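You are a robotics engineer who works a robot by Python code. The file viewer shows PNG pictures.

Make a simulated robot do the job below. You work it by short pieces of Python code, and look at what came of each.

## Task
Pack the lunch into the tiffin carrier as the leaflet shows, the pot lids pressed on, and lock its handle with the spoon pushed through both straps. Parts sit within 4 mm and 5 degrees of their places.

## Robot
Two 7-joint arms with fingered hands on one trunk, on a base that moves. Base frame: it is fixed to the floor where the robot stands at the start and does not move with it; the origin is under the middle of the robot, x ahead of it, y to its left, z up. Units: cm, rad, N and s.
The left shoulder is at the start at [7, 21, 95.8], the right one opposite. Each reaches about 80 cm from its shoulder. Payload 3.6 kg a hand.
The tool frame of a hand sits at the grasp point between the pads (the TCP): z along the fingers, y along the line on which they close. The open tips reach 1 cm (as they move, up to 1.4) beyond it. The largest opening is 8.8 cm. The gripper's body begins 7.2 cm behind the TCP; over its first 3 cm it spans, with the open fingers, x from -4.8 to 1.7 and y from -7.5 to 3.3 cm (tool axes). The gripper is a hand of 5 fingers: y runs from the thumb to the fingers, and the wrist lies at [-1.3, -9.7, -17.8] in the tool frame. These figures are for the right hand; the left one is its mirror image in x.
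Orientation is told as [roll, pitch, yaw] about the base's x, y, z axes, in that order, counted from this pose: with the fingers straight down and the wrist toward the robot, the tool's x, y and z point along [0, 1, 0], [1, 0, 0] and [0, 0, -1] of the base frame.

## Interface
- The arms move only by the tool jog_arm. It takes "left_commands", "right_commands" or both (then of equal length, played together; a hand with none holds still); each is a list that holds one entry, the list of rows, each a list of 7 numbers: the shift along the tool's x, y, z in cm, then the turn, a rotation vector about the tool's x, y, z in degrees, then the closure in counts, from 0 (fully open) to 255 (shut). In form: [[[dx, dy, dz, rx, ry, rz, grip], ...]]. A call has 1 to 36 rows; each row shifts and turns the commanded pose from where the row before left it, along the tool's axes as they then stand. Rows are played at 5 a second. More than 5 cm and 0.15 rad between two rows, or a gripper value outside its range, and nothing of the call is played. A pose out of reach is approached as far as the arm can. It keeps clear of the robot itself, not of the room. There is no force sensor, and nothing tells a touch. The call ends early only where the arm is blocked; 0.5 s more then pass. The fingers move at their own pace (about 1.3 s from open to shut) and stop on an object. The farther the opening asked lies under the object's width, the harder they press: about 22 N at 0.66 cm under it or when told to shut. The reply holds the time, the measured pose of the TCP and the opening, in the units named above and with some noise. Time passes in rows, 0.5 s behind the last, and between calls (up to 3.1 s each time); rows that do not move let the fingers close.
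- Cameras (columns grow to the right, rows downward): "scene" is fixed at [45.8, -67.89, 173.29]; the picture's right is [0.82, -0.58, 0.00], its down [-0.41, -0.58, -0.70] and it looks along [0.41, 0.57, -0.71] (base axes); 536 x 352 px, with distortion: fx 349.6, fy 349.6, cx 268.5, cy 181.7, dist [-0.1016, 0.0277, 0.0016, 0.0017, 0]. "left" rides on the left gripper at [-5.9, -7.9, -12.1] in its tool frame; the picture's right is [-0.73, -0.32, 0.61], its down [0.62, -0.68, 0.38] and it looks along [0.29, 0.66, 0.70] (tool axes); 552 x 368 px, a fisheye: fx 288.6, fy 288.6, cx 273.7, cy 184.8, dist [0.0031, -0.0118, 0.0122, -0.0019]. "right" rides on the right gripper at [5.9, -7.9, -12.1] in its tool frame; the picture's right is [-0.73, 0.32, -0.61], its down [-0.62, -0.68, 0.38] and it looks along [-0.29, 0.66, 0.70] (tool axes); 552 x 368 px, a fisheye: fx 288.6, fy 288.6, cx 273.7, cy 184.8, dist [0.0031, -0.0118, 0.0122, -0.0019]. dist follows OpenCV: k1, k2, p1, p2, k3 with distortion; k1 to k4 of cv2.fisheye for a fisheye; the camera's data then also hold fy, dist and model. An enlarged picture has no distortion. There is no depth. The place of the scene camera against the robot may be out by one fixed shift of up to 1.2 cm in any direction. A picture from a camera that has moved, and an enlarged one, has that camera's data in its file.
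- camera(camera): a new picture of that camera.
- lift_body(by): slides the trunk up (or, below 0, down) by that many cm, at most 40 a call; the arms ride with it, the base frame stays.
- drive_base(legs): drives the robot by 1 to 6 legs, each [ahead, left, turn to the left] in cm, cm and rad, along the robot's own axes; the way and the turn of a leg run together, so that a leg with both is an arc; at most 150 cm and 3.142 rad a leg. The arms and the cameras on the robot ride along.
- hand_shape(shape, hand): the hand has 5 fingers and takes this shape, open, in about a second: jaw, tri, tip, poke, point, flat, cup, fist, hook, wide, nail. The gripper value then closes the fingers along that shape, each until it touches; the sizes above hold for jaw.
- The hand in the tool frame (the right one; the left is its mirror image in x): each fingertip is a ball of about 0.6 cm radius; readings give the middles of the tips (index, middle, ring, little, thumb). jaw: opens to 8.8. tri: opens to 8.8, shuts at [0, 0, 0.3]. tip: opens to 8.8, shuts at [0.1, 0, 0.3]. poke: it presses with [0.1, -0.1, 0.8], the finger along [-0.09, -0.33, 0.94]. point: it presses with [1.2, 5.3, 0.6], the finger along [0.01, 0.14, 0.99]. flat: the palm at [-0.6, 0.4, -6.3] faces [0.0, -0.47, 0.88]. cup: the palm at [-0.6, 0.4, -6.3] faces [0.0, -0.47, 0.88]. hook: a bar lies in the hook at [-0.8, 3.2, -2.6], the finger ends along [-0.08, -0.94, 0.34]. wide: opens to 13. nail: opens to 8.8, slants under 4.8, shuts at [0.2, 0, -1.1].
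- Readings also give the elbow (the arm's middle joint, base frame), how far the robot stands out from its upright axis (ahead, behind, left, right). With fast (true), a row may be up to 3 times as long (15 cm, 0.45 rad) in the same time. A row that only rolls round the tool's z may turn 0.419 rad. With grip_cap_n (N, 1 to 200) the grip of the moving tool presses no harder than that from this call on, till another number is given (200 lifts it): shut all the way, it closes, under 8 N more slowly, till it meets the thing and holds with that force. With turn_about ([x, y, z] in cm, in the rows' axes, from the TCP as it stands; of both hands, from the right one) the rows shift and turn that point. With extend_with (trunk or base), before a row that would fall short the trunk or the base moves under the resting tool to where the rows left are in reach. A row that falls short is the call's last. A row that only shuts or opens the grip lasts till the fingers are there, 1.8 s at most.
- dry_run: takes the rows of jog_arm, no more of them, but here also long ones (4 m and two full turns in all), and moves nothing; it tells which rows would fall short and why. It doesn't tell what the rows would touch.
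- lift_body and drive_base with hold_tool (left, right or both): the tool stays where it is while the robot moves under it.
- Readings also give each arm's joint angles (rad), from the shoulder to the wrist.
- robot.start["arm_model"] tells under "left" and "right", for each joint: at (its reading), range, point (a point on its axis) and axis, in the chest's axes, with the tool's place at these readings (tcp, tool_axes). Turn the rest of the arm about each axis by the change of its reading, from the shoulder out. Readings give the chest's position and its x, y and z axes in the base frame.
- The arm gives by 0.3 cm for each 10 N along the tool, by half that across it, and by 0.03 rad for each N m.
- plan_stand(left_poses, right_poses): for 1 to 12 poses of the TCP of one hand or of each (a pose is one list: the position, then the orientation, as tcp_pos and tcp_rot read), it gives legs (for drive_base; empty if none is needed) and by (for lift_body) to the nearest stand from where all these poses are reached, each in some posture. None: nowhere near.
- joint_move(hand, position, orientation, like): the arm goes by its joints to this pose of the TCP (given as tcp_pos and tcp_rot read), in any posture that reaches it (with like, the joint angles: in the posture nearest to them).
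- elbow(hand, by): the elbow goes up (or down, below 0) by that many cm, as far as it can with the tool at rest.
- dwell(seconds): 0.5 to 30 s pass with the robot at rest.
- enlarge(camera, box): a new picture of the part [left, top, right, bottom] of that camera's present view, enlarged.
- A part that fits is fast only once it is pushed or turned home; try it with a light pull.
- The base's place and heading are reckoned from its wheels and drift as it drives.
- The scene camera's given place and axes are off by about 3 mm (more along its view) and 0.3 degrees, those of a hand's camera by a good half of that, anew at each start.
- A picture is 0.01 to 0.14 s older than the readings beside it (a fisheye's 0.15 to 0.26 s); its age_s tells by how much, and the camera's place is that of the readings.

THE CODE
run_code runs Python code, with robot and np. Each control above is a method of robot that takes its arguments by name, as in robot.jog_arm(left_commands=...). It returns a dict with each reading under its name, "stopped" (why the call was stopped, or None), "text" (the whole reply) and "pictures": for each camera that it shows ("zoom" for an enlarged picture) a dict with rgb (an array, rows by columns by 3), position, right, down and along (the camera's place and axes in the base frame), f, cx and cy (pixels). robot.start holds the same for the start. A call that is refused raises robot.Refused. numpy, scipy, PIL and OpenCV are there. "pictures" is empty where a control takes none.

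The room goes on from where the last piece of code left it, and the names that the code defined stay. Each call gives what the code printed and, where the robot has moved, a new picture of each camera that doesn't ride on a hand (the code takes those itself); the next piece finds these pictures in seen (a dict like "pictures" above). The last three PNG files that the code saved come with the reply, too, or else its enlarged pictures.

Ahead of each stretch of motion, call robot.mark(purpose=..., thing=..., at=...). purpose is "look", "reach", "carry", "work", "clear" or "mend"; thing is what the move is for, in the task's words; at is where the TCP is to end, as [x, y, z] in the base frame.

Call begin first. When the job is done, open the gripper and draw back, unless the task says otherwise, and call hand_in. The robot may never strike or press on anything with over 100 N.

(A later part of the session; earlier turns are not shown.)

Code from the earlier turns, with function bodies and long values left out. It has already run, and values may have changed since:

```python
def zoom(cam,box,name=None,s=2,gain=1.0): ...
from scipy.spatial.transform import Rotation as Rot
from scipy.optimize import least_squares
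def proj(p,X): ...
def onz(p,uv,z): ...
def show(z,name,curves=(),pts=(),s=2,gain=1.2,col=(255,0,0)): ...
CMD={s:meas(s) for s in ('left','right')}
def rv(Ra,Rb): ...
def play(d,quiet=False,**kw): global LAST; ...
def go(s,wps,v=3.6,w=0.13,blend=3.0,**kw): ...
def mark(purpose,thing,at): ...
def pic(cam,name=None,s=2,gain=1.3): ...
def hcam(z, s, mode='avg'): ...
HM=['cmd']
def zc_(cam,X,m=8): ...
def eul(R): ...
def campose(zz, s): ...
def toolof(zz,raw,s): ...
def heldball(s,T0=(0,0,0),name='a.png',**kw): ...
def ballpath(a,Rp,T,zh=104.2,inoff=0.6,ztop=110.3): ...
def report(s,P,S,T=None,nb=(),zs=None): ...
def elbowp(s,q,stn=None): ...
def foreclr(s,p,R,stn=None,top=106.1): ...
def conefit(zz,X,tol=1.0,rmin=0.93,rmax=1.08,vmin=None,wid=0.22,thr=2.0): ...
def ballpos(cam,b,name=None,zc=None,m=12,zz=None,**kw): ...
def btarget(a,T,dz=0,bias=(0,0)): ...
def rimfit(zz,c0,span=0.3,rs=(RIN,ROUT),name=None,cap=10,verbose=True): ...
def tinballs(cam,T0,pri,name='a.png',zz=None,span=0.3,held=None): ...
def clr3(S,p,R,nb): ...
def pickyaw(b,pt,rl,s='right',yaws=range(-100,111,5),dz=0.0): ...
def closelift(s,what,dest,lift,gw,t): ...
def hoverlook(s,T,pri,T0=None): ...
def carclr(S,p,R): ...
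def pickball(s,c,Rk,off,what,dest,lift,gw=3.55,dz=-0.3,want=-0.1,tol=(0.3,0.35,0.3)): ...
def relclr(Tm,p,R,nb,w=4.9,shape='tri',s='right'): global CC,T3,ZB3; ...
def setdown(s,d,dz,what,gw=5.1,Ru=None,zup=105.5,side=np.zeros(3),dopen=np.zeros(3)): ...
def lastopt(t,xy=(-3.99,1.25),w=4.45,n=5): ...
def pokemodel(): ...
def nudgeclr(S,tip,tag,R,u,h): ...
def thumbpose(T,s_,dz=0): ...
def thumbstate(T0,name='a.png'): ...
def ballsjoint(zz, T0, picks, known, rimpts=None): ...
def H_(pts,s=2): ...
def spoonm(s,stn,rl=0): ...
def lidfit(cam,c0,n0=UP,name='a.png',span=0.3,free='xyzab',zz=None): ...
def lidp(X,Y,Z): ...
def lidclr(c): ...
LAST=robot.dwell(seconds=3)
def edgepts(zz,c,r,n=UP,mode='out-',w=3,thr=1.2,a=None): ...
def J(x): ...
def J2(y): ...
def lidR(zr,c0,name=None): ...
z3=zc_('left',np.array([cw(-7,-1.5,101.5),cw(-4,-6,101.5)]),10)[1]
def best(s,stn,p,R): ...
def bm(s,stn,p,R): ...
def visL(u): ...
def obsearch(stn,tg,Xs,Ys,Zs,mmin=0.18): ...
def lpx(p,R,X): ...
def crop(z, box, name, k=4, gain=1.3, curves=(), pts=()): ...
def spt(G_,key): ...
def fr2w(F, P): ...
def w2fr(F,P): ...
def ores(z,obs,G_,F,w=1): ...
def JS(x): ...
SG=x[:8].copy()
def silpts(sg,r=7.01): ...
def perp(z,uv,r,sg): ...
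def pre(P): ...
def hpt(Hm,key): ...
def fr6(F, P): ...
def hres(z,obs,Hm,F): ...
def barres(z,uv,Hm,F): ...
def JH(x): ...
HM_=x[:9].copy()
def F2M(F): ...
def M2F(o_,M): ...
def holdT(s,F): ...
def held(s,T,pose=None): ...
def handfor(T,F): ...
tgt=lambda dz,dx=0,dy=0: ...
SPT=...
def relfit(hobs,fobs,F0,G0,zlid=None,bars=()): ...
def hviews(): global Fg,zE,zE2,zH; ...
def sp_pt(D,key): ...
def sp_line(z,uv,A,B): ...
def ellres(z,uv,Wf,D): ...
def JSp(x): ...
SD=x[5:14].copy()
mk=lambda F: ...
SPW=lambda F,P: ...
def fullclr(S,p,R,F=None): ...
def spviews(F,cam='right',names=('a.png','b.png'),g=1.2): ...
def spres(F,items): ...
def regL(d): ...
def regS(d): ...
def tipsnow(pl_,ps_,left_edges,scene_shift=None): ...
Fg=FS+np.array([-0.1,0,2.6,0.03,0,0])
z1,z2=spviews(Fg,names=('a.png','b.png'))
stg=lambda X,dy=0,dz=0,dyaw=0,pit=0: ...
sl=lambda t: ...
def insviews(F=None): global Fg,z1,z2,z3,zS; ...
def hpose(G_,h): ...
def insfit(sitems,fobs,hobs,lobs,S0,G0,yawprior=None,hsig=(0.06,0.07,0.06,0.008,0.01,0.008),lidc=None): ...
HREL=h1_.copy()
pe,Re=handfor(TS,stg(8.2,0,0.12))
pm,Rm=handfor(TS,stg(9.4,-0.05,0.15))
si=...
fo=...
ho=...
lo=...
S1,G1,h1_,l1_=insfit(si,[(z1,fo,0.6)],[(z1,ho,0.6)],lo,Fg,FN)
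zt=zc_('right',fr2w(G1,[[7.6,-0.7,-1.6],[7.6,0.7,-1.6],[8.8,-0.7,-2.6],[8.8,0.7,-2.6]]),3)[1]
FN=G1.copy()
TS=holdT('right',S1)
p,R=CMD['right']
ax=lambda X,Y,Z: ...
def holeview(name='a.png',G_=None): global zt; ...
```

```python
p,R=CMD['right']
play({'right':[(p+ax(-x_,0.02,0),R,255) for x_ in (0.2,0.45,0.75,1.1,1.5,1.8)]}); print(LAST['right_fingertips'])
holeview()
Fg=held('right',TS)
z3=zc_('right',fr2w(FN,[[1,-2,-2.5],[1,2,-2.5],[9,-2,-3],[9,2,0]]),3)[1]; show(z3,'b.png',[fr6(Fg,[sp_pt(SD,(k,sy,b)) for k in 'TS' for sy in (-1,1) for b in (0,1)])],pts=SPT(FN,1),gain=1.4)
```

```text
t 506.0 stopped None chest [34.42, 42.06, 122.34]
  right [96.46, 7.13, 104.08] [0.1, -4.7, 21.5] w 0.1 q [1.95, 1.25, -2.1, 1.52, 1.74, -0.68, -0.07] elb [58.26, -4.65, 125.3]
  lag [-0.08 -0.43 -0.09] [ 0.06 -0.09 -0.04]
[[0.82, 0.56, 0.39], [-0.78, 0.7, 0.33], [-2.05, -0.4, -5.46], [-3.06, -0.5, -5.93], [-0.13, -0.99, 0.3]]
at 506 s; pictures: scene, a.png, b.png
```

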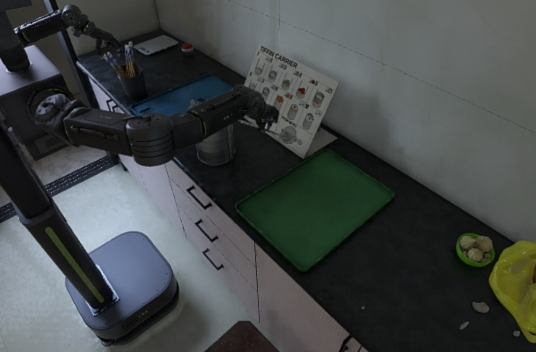

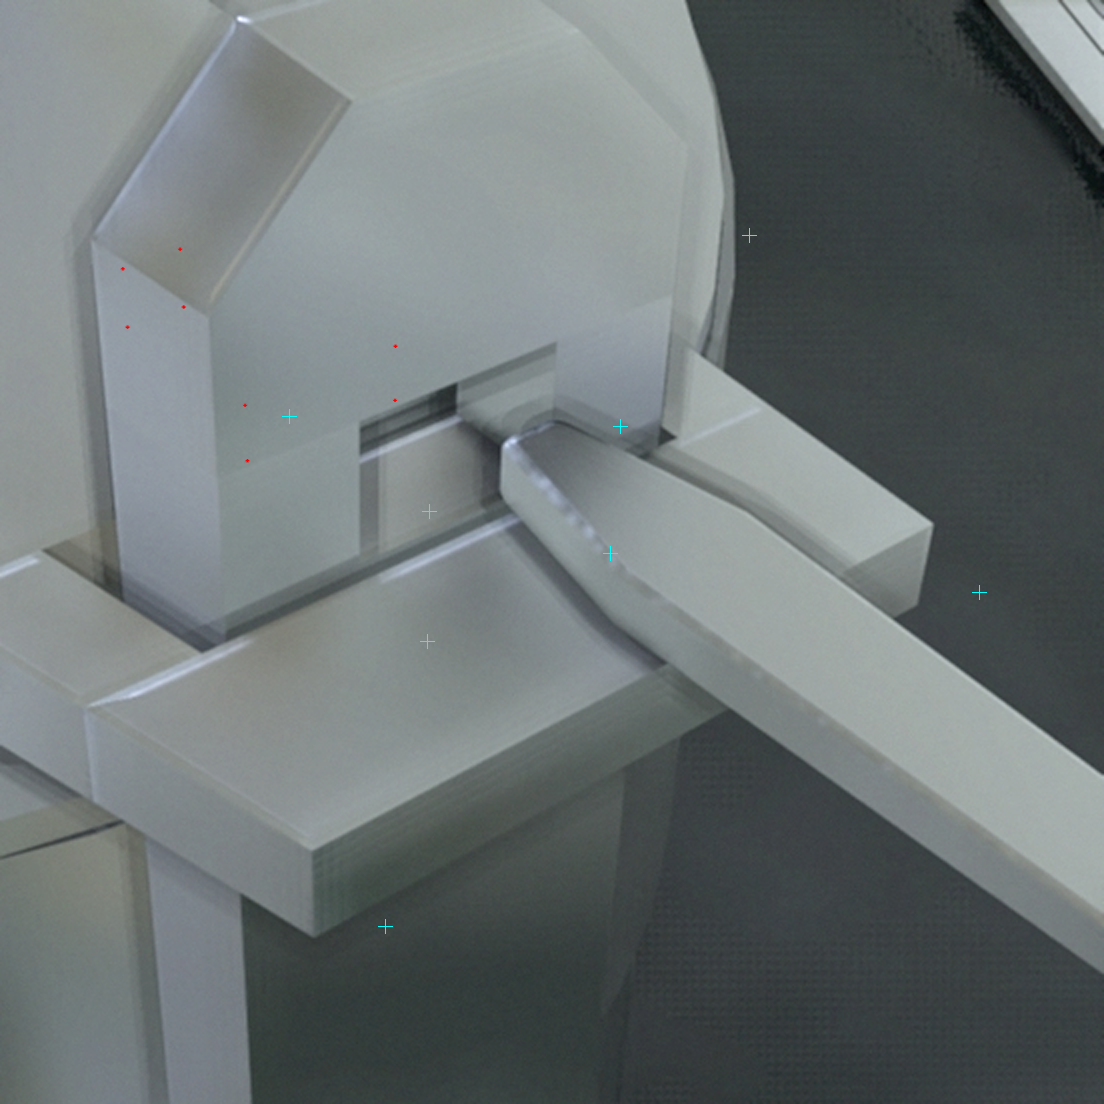

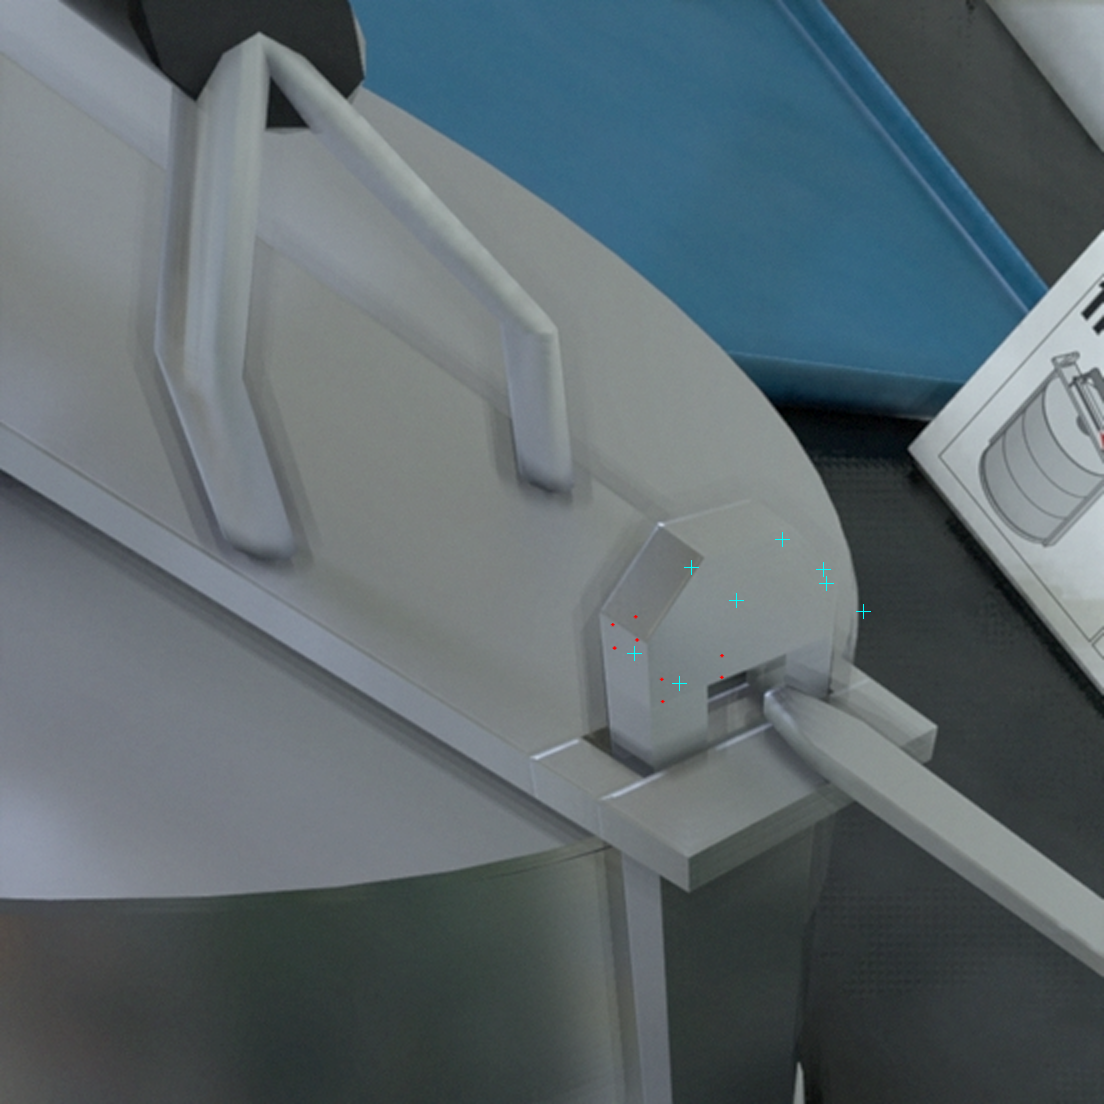

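```python
ztC=zt; z3C=z3; zS0=zoom('scene',[185,85,310,175])
p,R=CMD['right']; mark('mend','spoon',p+ax(0.9,0,0.2))
play({'right':[(p+ax(0.3,0,0),R,255),(p+ax(0.6,0,0.08),R,255),(p+ax(0.9,0,0.2),R,255)]}); print(LAST['right_fingertips'])
zS1=zoom('scene',[185,85,310,175],'c.png',2,1.4)
holeview()
Fg=held('right',TS); Fg[:3]+=ax(1.3,0,0)
z2=zc_('right',SPW(Fg,[[6,-1.2,0],[6,1.2,0],[23.7,-2,0],[23.7,2,0]]),6)[1]; t=np.linspace(0,2*np.pi,24,endpoint=False)
show(z2,'b.png',[SPW(Fg,np.c_[SD[5]+SD[6]*np.cos(t),SD[7]*np.sin(t),0*t+SD[8]]),SPW(Fg,[[x_,y_*SD[2]/2,0] for x_ in np.arange(1,18.6,0.7) for y_ in (-1,1)])],gain=1.2)
```

```text
t 507.2 stopped None chest [34.5, 42.39, 122.33]
  right [96.96, 6.61, 104.48] [0.1, -4.5, 21.7] w 0.0 q [1.94, 1.24, -2.08, 1.48, 1.79, -0.7, -0.12] elb [58.46, -4.45, 125.36]
  lag [ 0.04 -0.14  0.11] [-0.03  0.13  0.14]
[[0.82, 0.56, 0.39], [-0.86, 0.23, 0.18], [-2.05, -0.4, -5.46], [-3.06, -0.5, -5.93], [-0.14, -0.6, 0.26]]
at 507 s; pictures: scene, c.png, a.png, b.png
```

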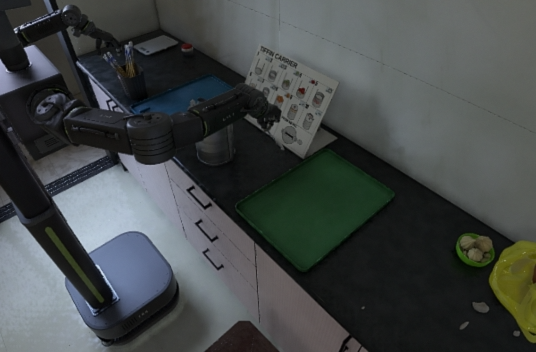

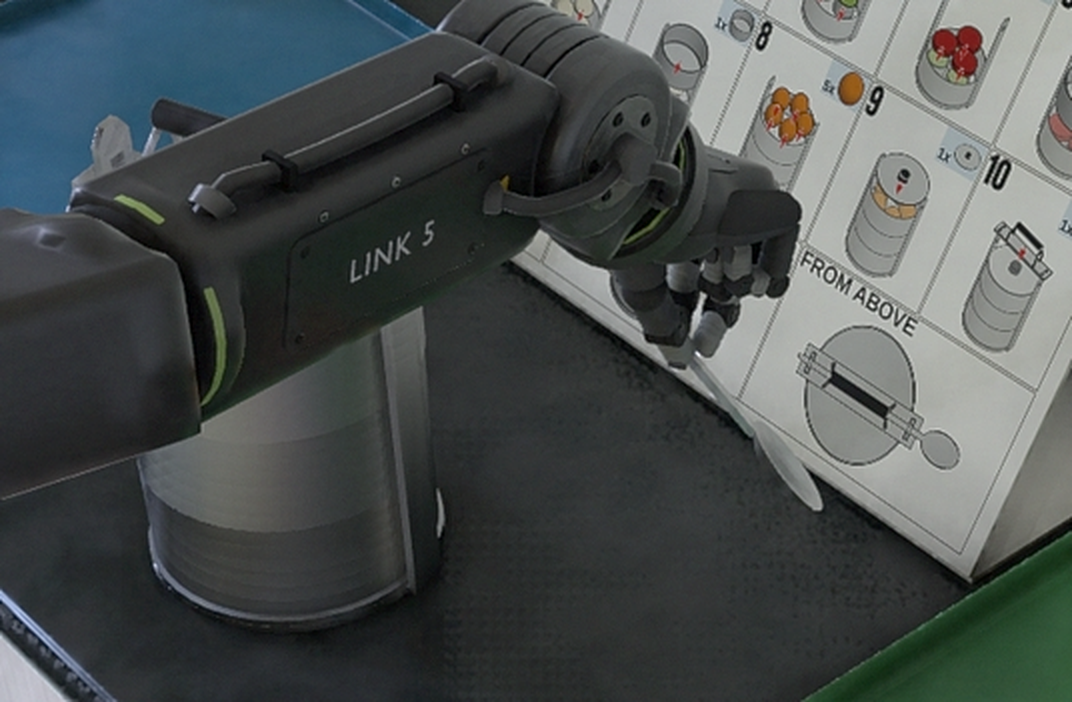

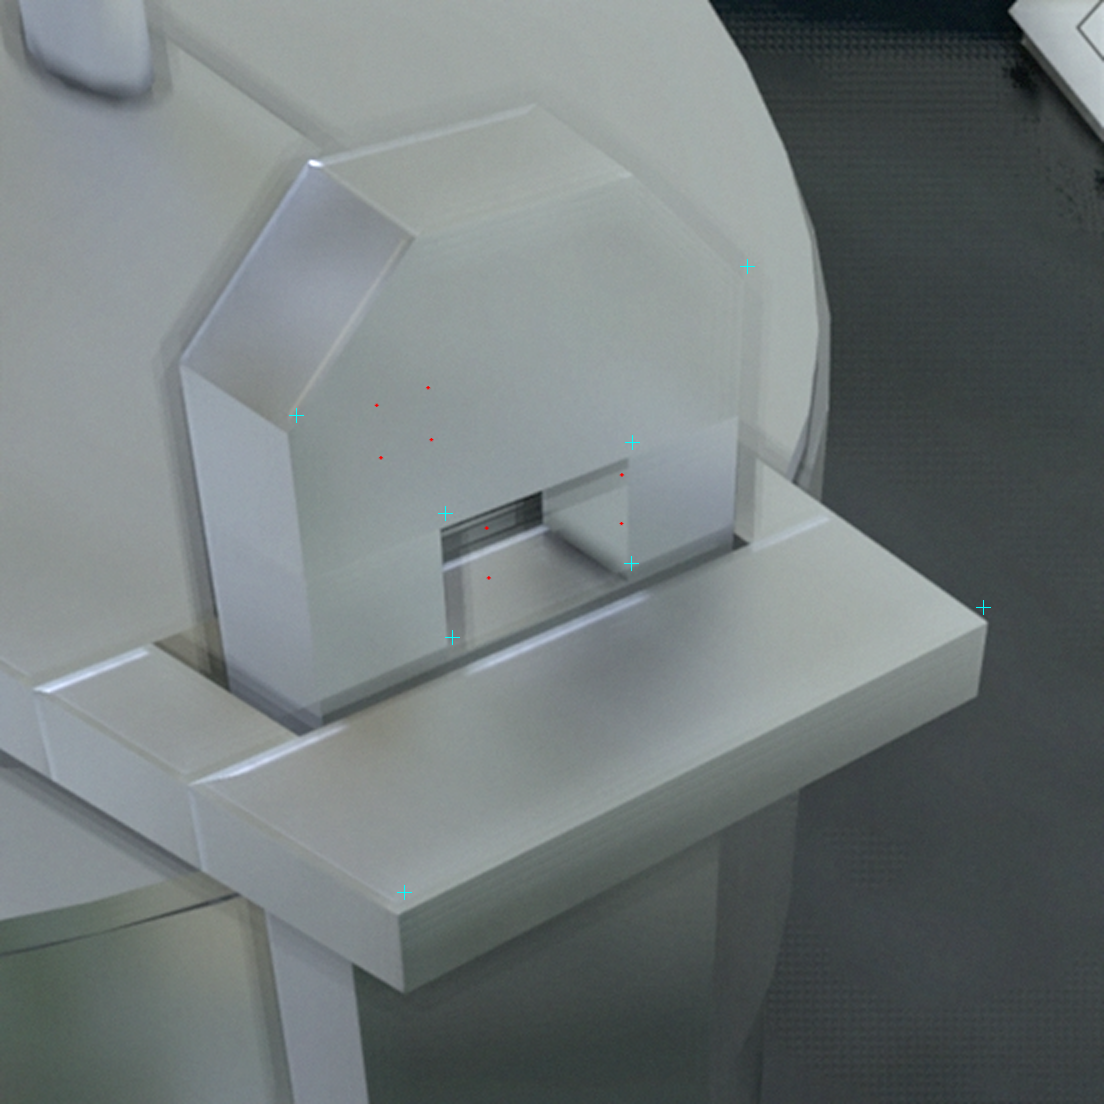

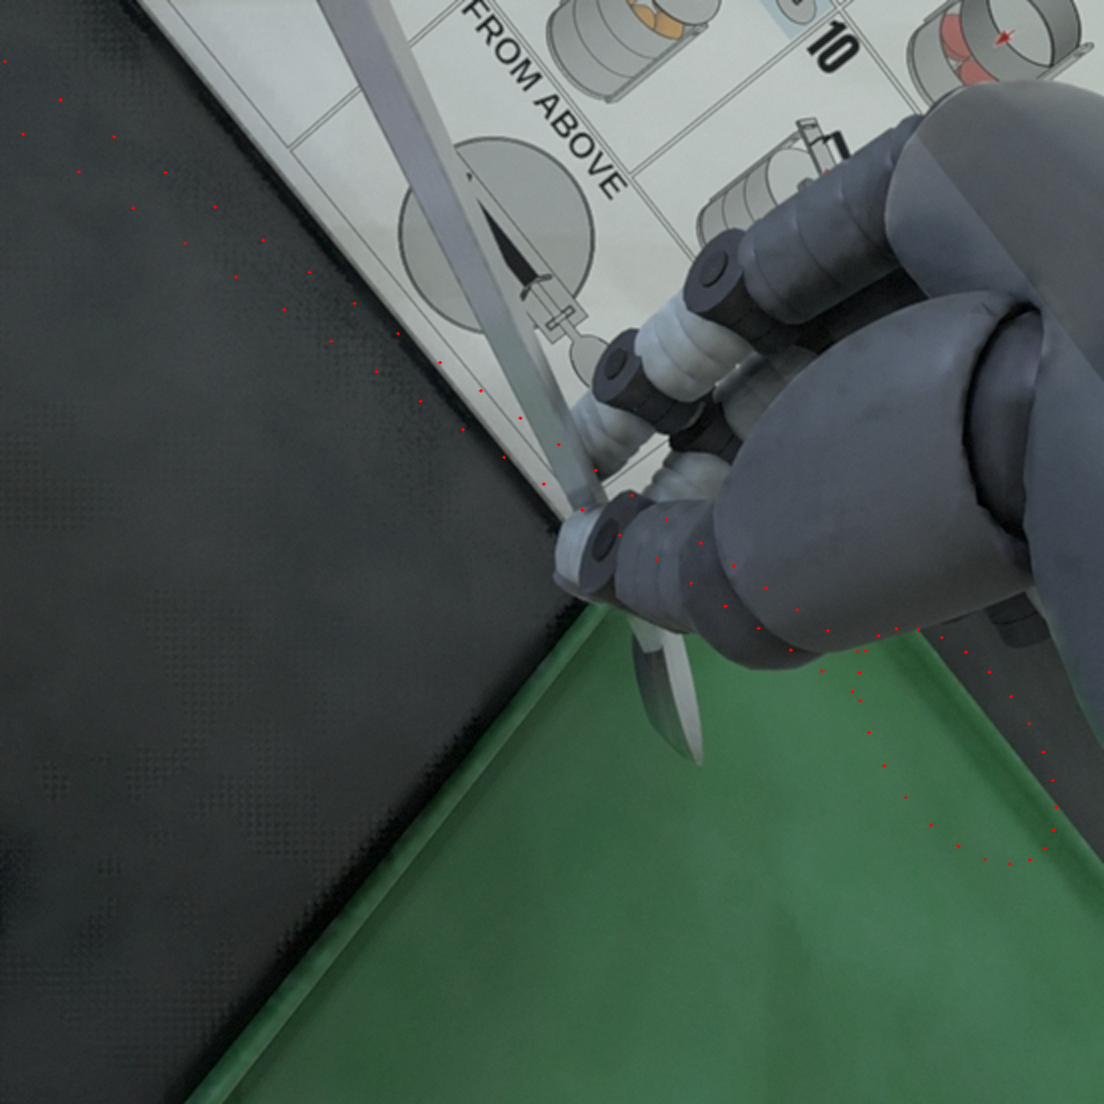

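```python
pR=hcam(pic('right','a.png'),'right',HM[0])
zS=hcam(zoom('scene',[235,85,305,155],'b.png',2,1.4),'scene')
zR=hcam(zoom('right',[90,0,400,330],'c.png',2,1.2),'right',HM[0])
```

```text
at 507 s; pictures: a.png, b.png, c.png
```

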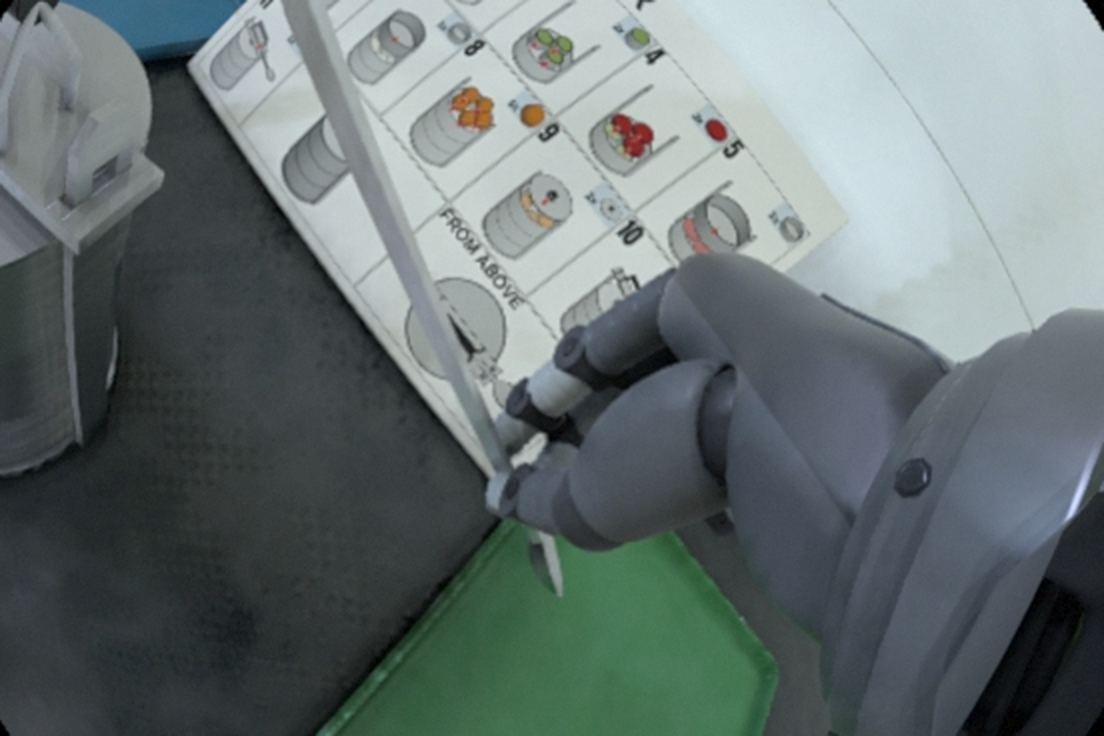

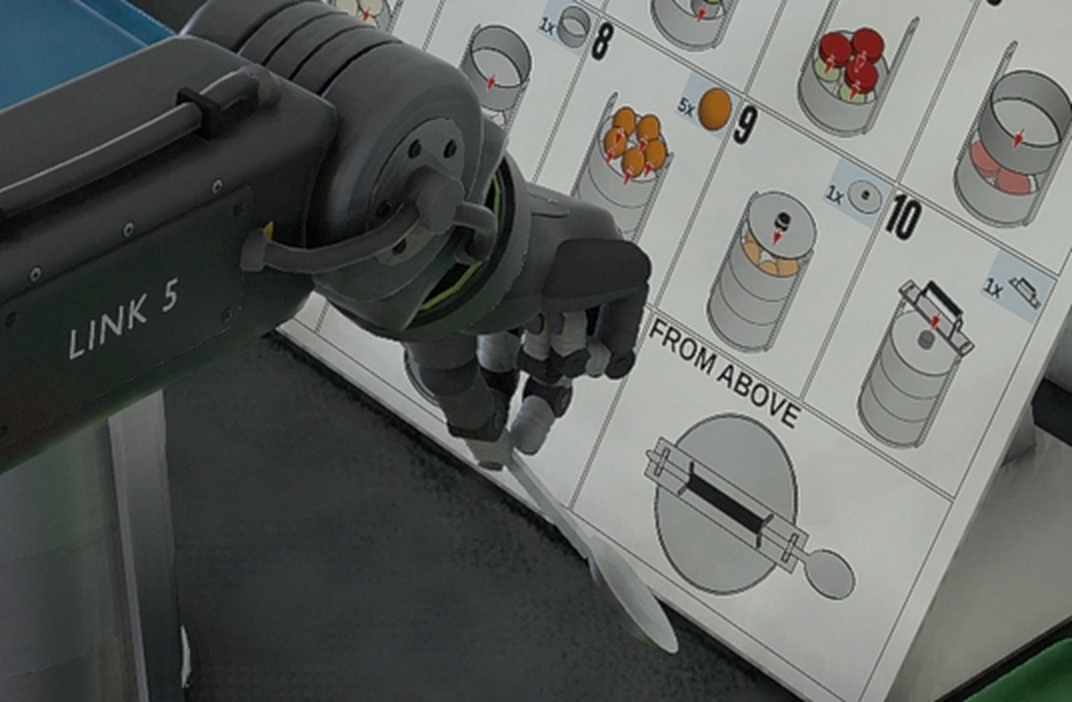

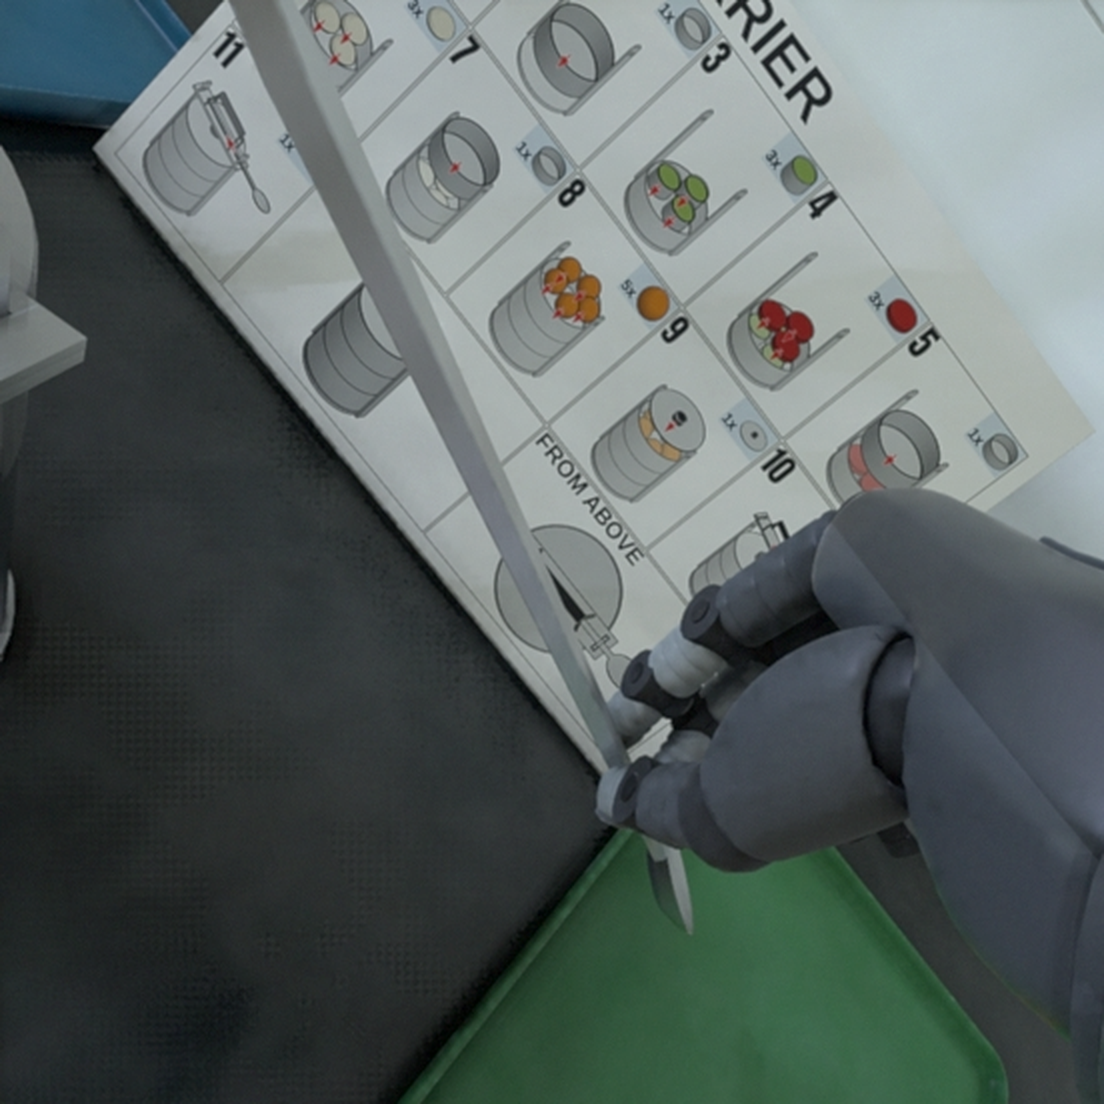

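```python
p,R=CMD['right']
def sil_shaft(z,uv,o_,M,side):
    # distance (px) of picks to the outermost long edge of the shaft on that side
    rs=[sp_line(z,uv,o_+M@[1,y_*SD[2]/2,-b*SD[3]],o_+M@[18,y_*SD[2]/2,-b*SD[3]]) for y_ in (-1,1) for b in (0,1)]
    return np.max(rs,0) if side>0 else np.min(rs,0)
def JP(x):
    M=R@Rot.from_rotvec(x[3:6]).as_matrix()@TS[1]; g_=p+R@x[:3]; o_=g_-M@[x[6],0,-0.165]; ds=x[7:10]
    W=lambda P:o_+np.atleast_2d(P)@M.T; Ws=lambda P:W(P)+ds
    r=[sil_shaft(zR,[(232,2),(400,365),(600,750)],o_,M,sg_),sil_shaft(zR,[(298,2),(440,330),(622,745)],o_,M,-sg_),
       0.7*(proj(z2,W([SD[5]+SD[6],0,0]))-H_((701,764))).ravel(),ellres(z2,[(669,645),(681,700),(692,745),(684,635),(696,700)],W,SD),
       ellres(zS,[(590,533),(610,545),(645,585),(672,628),(678,648),(630,610),(605,575)],Ws,SD),
       sil_shaft(zS,[(512,452),(550,493),(586,534)],o_+ds,M,sg2),sil_shaft(zS,[(508,470),(548,516),(584,558)],o_+ds,M,-sg2),
       (x[:3]-[0,-0.05,0.3])/[0.001,0.25,0.25]*0.5,(ds-[-0.3,0.2,0])/0.5*0.5,[(x[6]-13.7)/1*0.5]]
    return np.concatenate(r)
bst=None
for sg_ in (1,-1):
  for sg2 in (1,-1):
    for a,b in ((50,35),(50,-35),(-50,35),(-50,-35)):
        rv0=(Rot.from_rotvec([0,np.radians(b),0])*Rot.from_rotvec([np.radians(a),0,0])).as_rotvec()
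        o=least_squares(JP,np.r_[0,-0.05,0.3,rv0,13.7,0,0,0],loss='soft_l1',f_scale=1.0)
        if bst is None or o.cost<bst[0].cost: bst=(o,sg_,sg2)
o,sg_,sg2=bst; x=o.x; print(o.cost,x.round(2),o.fun.round(1))
M=R@Rot.from_rotvec(x[3:6]).as_matrix()@TS[1]; o_=p+R@x[:3]-M@[x[6],0,-0.165]; TS2=(R.T@(o_-p),R.T@M)
print('axes in tool',TS2[1].round(2),'tip',o_,'bowl end',o_+M@[23.7,0,0]); print('axes world',M.round(2))
t=np.linspace(0,2*np.pi,24,endpoint=False); OUT=np.r_[np.c_[SD[5]+SD[6]*np.cos(t),SD[7]*np.sin(t),0*t],[[x_,y_*SD[2]/2,0] for x_ in np.arange(1,18.6,0.7) for y_ in (-1,1)]]
show(zR,'a.png',[o_+OUT@M.T]); show(zS,'b.png',[o_+OUT@M.T+x[7:10]],gain=1.4)
ps=hcam(seen['scene'],'scene'); print('green tray',onz(ps,np.array([(236,210),(328,150),(394,194),(304,271)],float),86.6).round(1))
```

```text
35.001650432542206 [-0.   -0.37  0.29  6.6  11.17 -3.19 13.91 -0.31  0.19 -0.1 ] [ 0.2  3.6 -1.5 -0.2 -0.  -0.7  4.4 -0.3  0.3  0.5 -0.1 -3.   1.6 -0.5  3.   7.6  4.9 -2.5 -1.6  0.5 -3.3 -1.5  1.  -4.4 -1.4  1.5 -0.  -0.6 -0.  -0.  -0.
 -0.1  0.1]
axes in tool [[-0.75  0.39 -0.53]
 [ 0.11  0.87  0.48]
 [ 0.65  0.31 -0.69]] tip [ 90.823  15.437 113.134] bowl end [100.84    0.329  97.865]
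axes world [[ 0.42  0.68  0.59]
 [-0.64  0.69 -0.34]
 [-0.64 -0.23  0.73]]
green tray [[ 77.7  -3.4  86.6]
 [121.3   1.1  86.6]
 [123.8 -28.6  86.6]
 [ 81.1 -32.9  86.6]]
at 507 s; pictures: a.png, b.png
```

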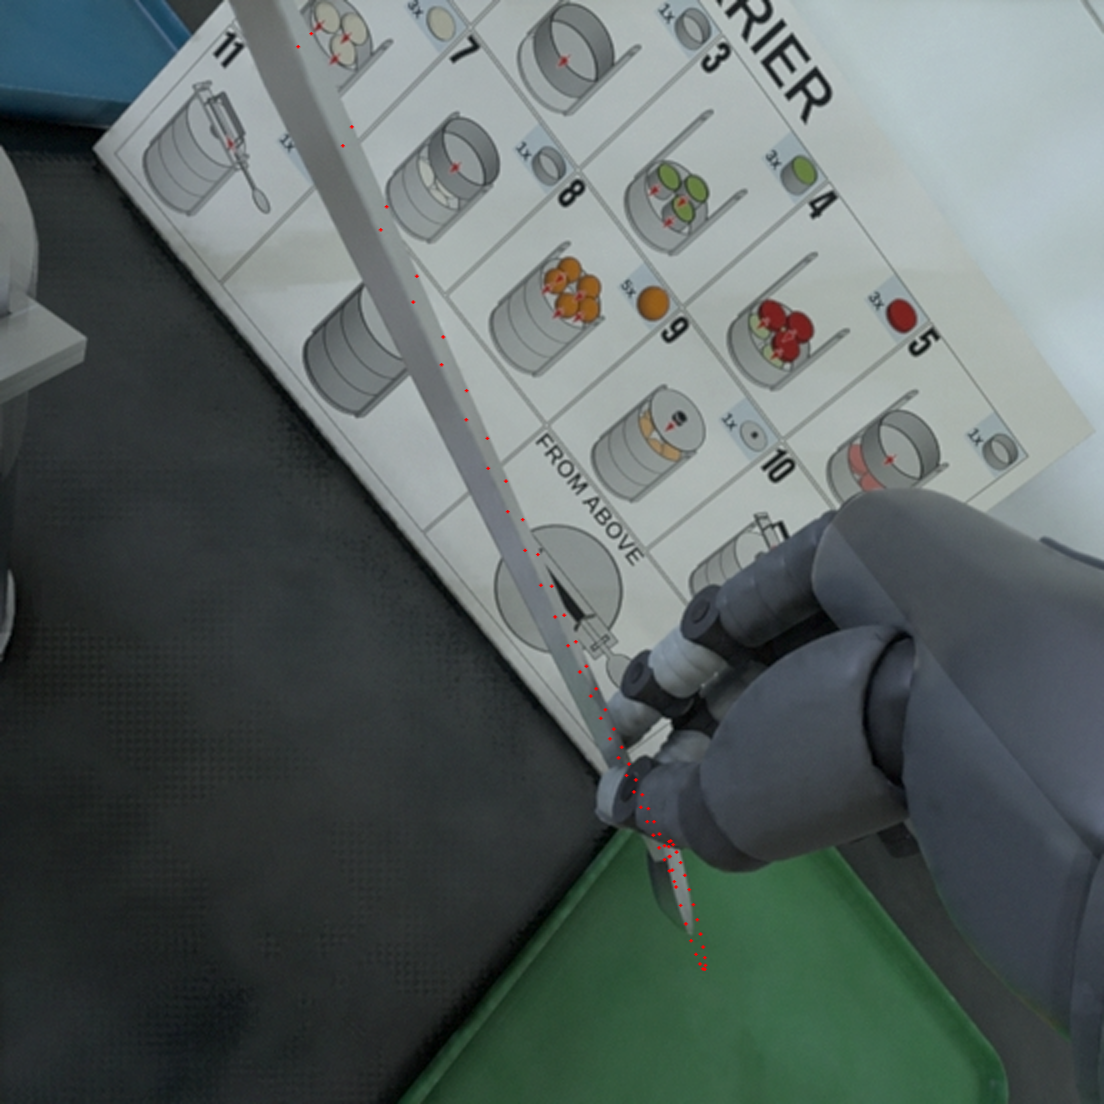

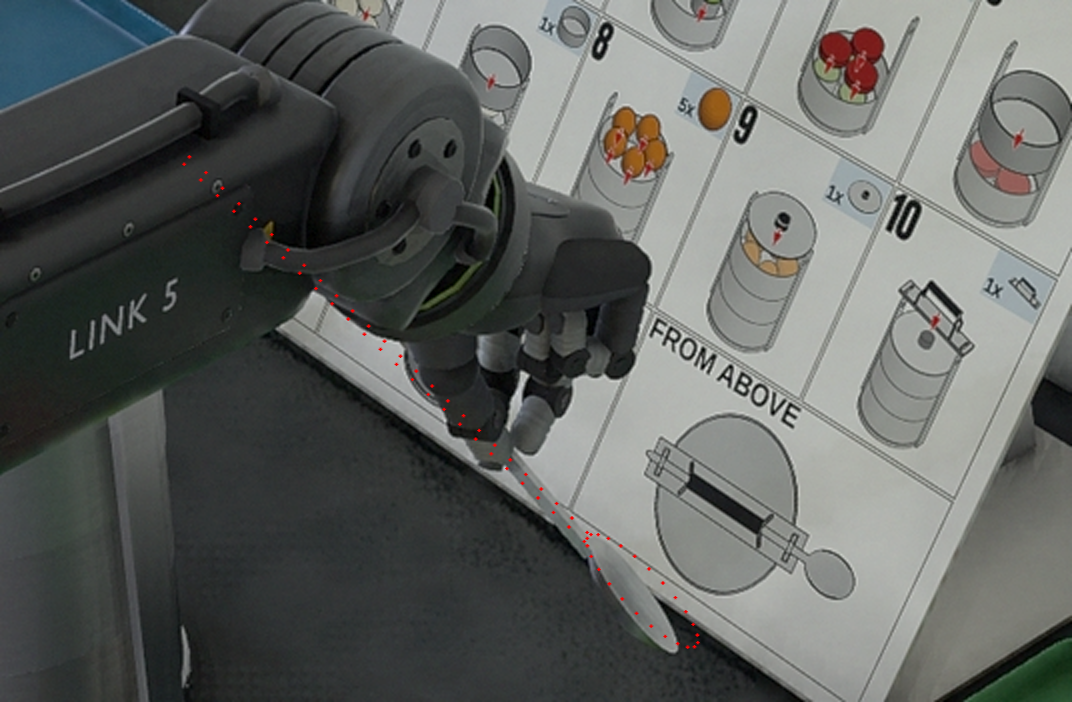

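```python
zB2=hcam(zoom('right',[235,225,315,305],'a.png',2,1.4),'right',HM[0])
zS=hcam(zoom('scene',[258,118,288,148],'b.png',2,1.4),'scene')
```

```text
at 507 s; pictures: a.png, b.png
```

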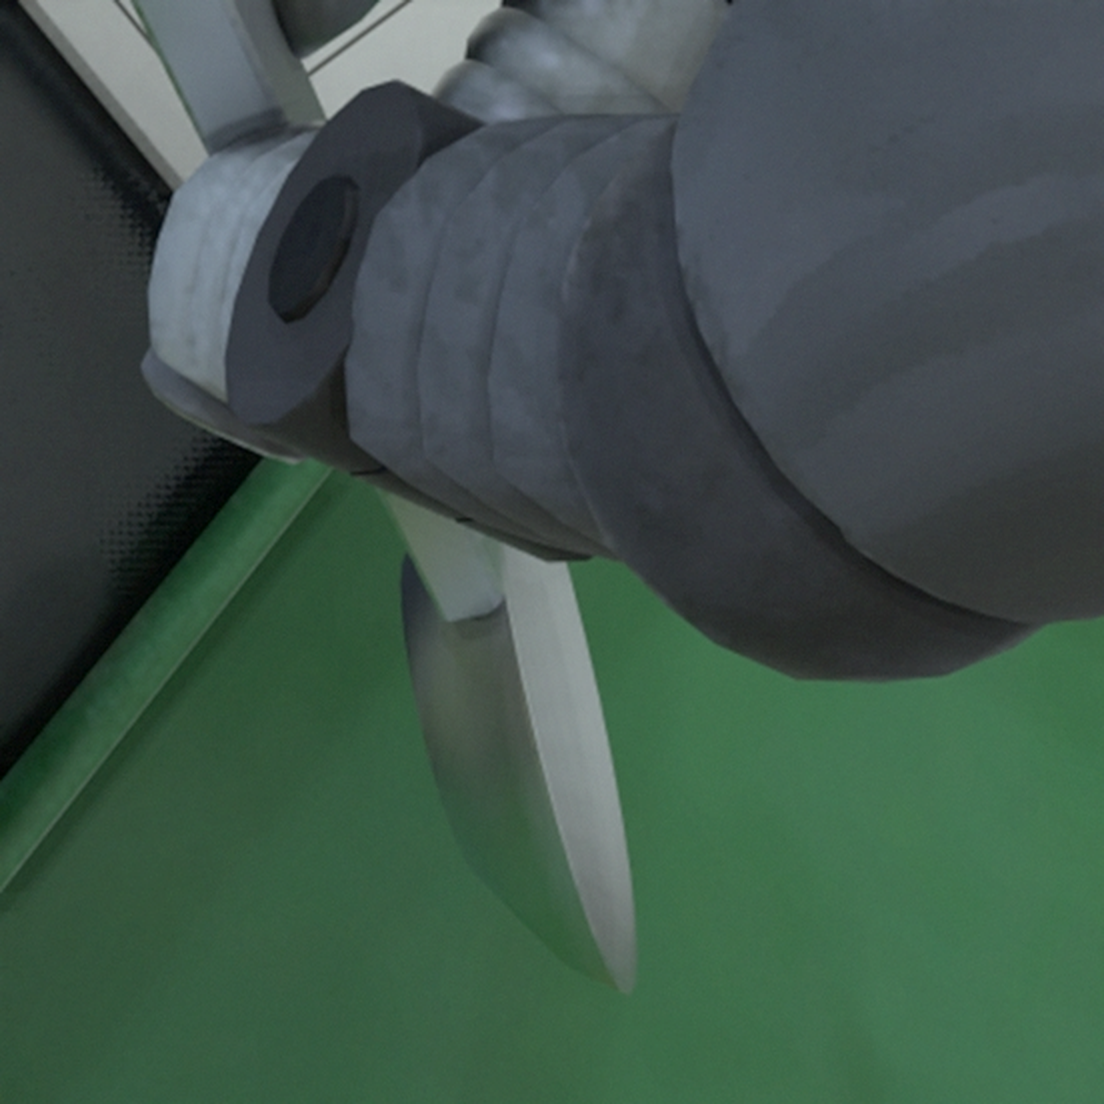

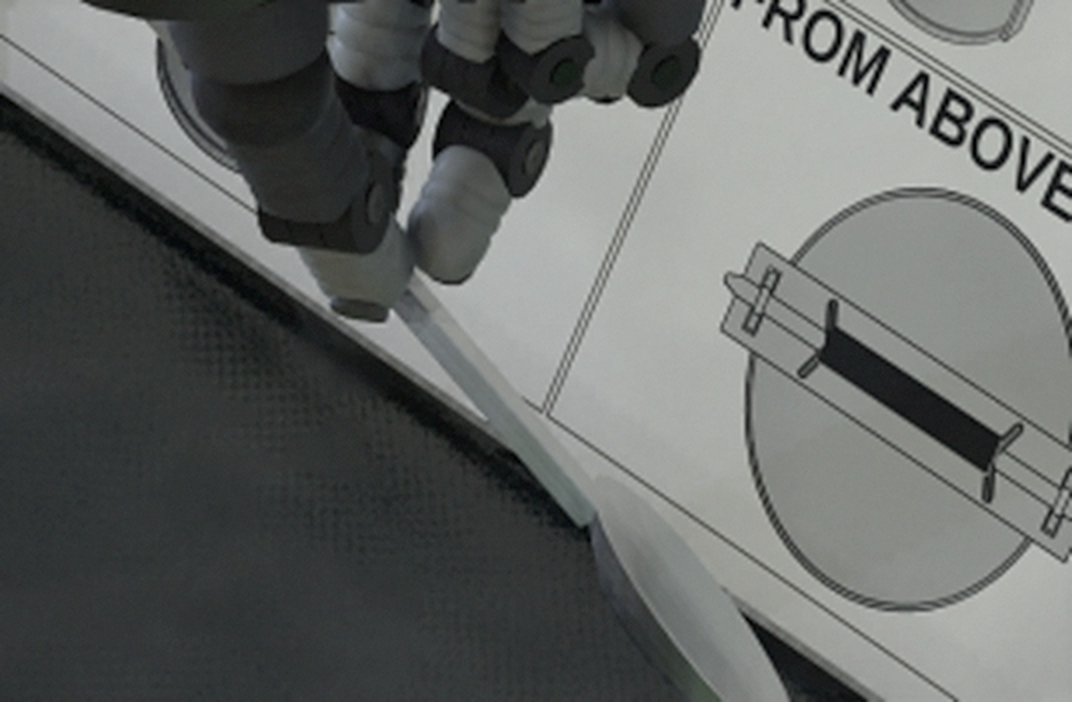

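```python
def JP(x):
    M=R@Rot.from_rotvec(x[3:6]).as_matrix()@R.T@M0; g_=p+R@x[:3]; o_=g_-M@[x[6],0,-0.165]; ds=x[7:10]
    W=lambda P:o_+np.atleast_2d(P)@M.T; Ws=lambda P:W(P)+ds
    E=lambda y_,b,Wf=W:Wf([[1,y_*SD[2]/2,-b*SD[3]],[18,y_*SD[2]/2,-b*SD[3]]])
    r=[sp_line(zR,[(232,2),(400,365),(600,750)],*E(-1,1)),sp_line(zR,[(298,2),(440,330),(622,745)],*E(1,0)),
       0.3*sp_line(zB2,[(140,10),(205,150),(385,500),(440,612)],*E(-1,1)),0.3*sp_line(zB2,[(272,2),(325,120)],*E(1,0)),
       0.3*ellres(zB2,[(503,560),(515,650),(545,780),(590,915),(626,993),(568,563),(600,700),(625,830),(635,930)],W,SD),
       0.6*ellres(zS,[(590,490),(605,477),(650,510),(720,585),(790,700),(605,540),(660,625),(720,698)],Ws,SD),
       0.6*sp_line(zS,[(395,310),(490,418),(580,528)],*E(-1,1,Ws)),0.6*sp_line(zS,[(415,275),(500,378),(585,480)],*E(1,0,Ws)),
       (x[:3]-[0,-0.05,0.3])/[0.001,0.3,0.3]*0.5,(ds-[-0.3,0.2,0])/0.5*0.5,[(x[6]-13.7)/1*0.5]]
    return np.concatenate(r)
M0=M.copy(); bst=None
for k in range(12):
    o=least_squares(JP,np.r_[0,-0.05,0.3,np.random.default_rng(k).normal(0,0.12,3),13.7,0,0,0],loss='soft_l1',f_scale=1.0)
    if bst is None or o.cost<bst.cost: bst=o
x=bst.x; print(bst.cost,x.round(2),bst.fun.round(1))
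M=R@Rot.from_rotvec(x[3:6]).as_matrix()@R.T@M0; o_=p+R@x[:3]-M@[x[6],0,-0.165]; TS2=(R.T@(o_-p),R.T@M)
print('axes in tool',TS2[1].round(2),'tip',o_,'bowl end',o_+M@[23.7,0,0]); print('axes world',M.round(2))
show(zR,'a.png',[o_+OUT@M.T]); show(zS,'b.png',[o_+OUT@M.T+x[7:10]],gain=1.4)
pl=hcam(pic('left','c.png'),'left',HM[0]); print('blue tray rim',onz(pl,H_([(870,447),(700,365),(490,255),(1028,85)]),87.0).round(1))
```

```text
54.948751421515134 [ 0.    0.14  0.75 -0.03  0.01 -0.   14.53 -0.17  0.04 -0.78] [-0.1  4.1 -0.  -0.4  0.3  0.4  0.2  0.7 -0.3 -0.3 -0.5 -0.6  1.1  0.1 -0.4  0.1  0.8 -0.9 -0.   0.6  1.7 -0.  -0.   5.1  9.8  7.1  0.3 -1.4 -4.7 -9.6 -5.2
  0.7 -8.5 -3.2  1.8  0.   0.3  0.8  0.1 -0.2 -0.8  0.4]
axes in tool [[-0.74  0.4  -0.54]
 [ 0.13  0.88  0.46]
 [ 0.66  0.27 -0.7 ]] tip [ 90.829  15.778 113.2  ] bowl end [101.236   1.079  97.795]
axes world [[ 0.44  0.69  0.58]
 [-0.62  0.7  -0.36]
 [-0.65 -0.2   0.73]]
blue tray rim [[ 71.5  76.1  87. ]
 [ 84.6  77.8  87. ]
 [113.5  79.9  87. ]
 [ 73.9  45.5  87. ]]
at 507 s; pictures: a.png, b.png, c.png
```

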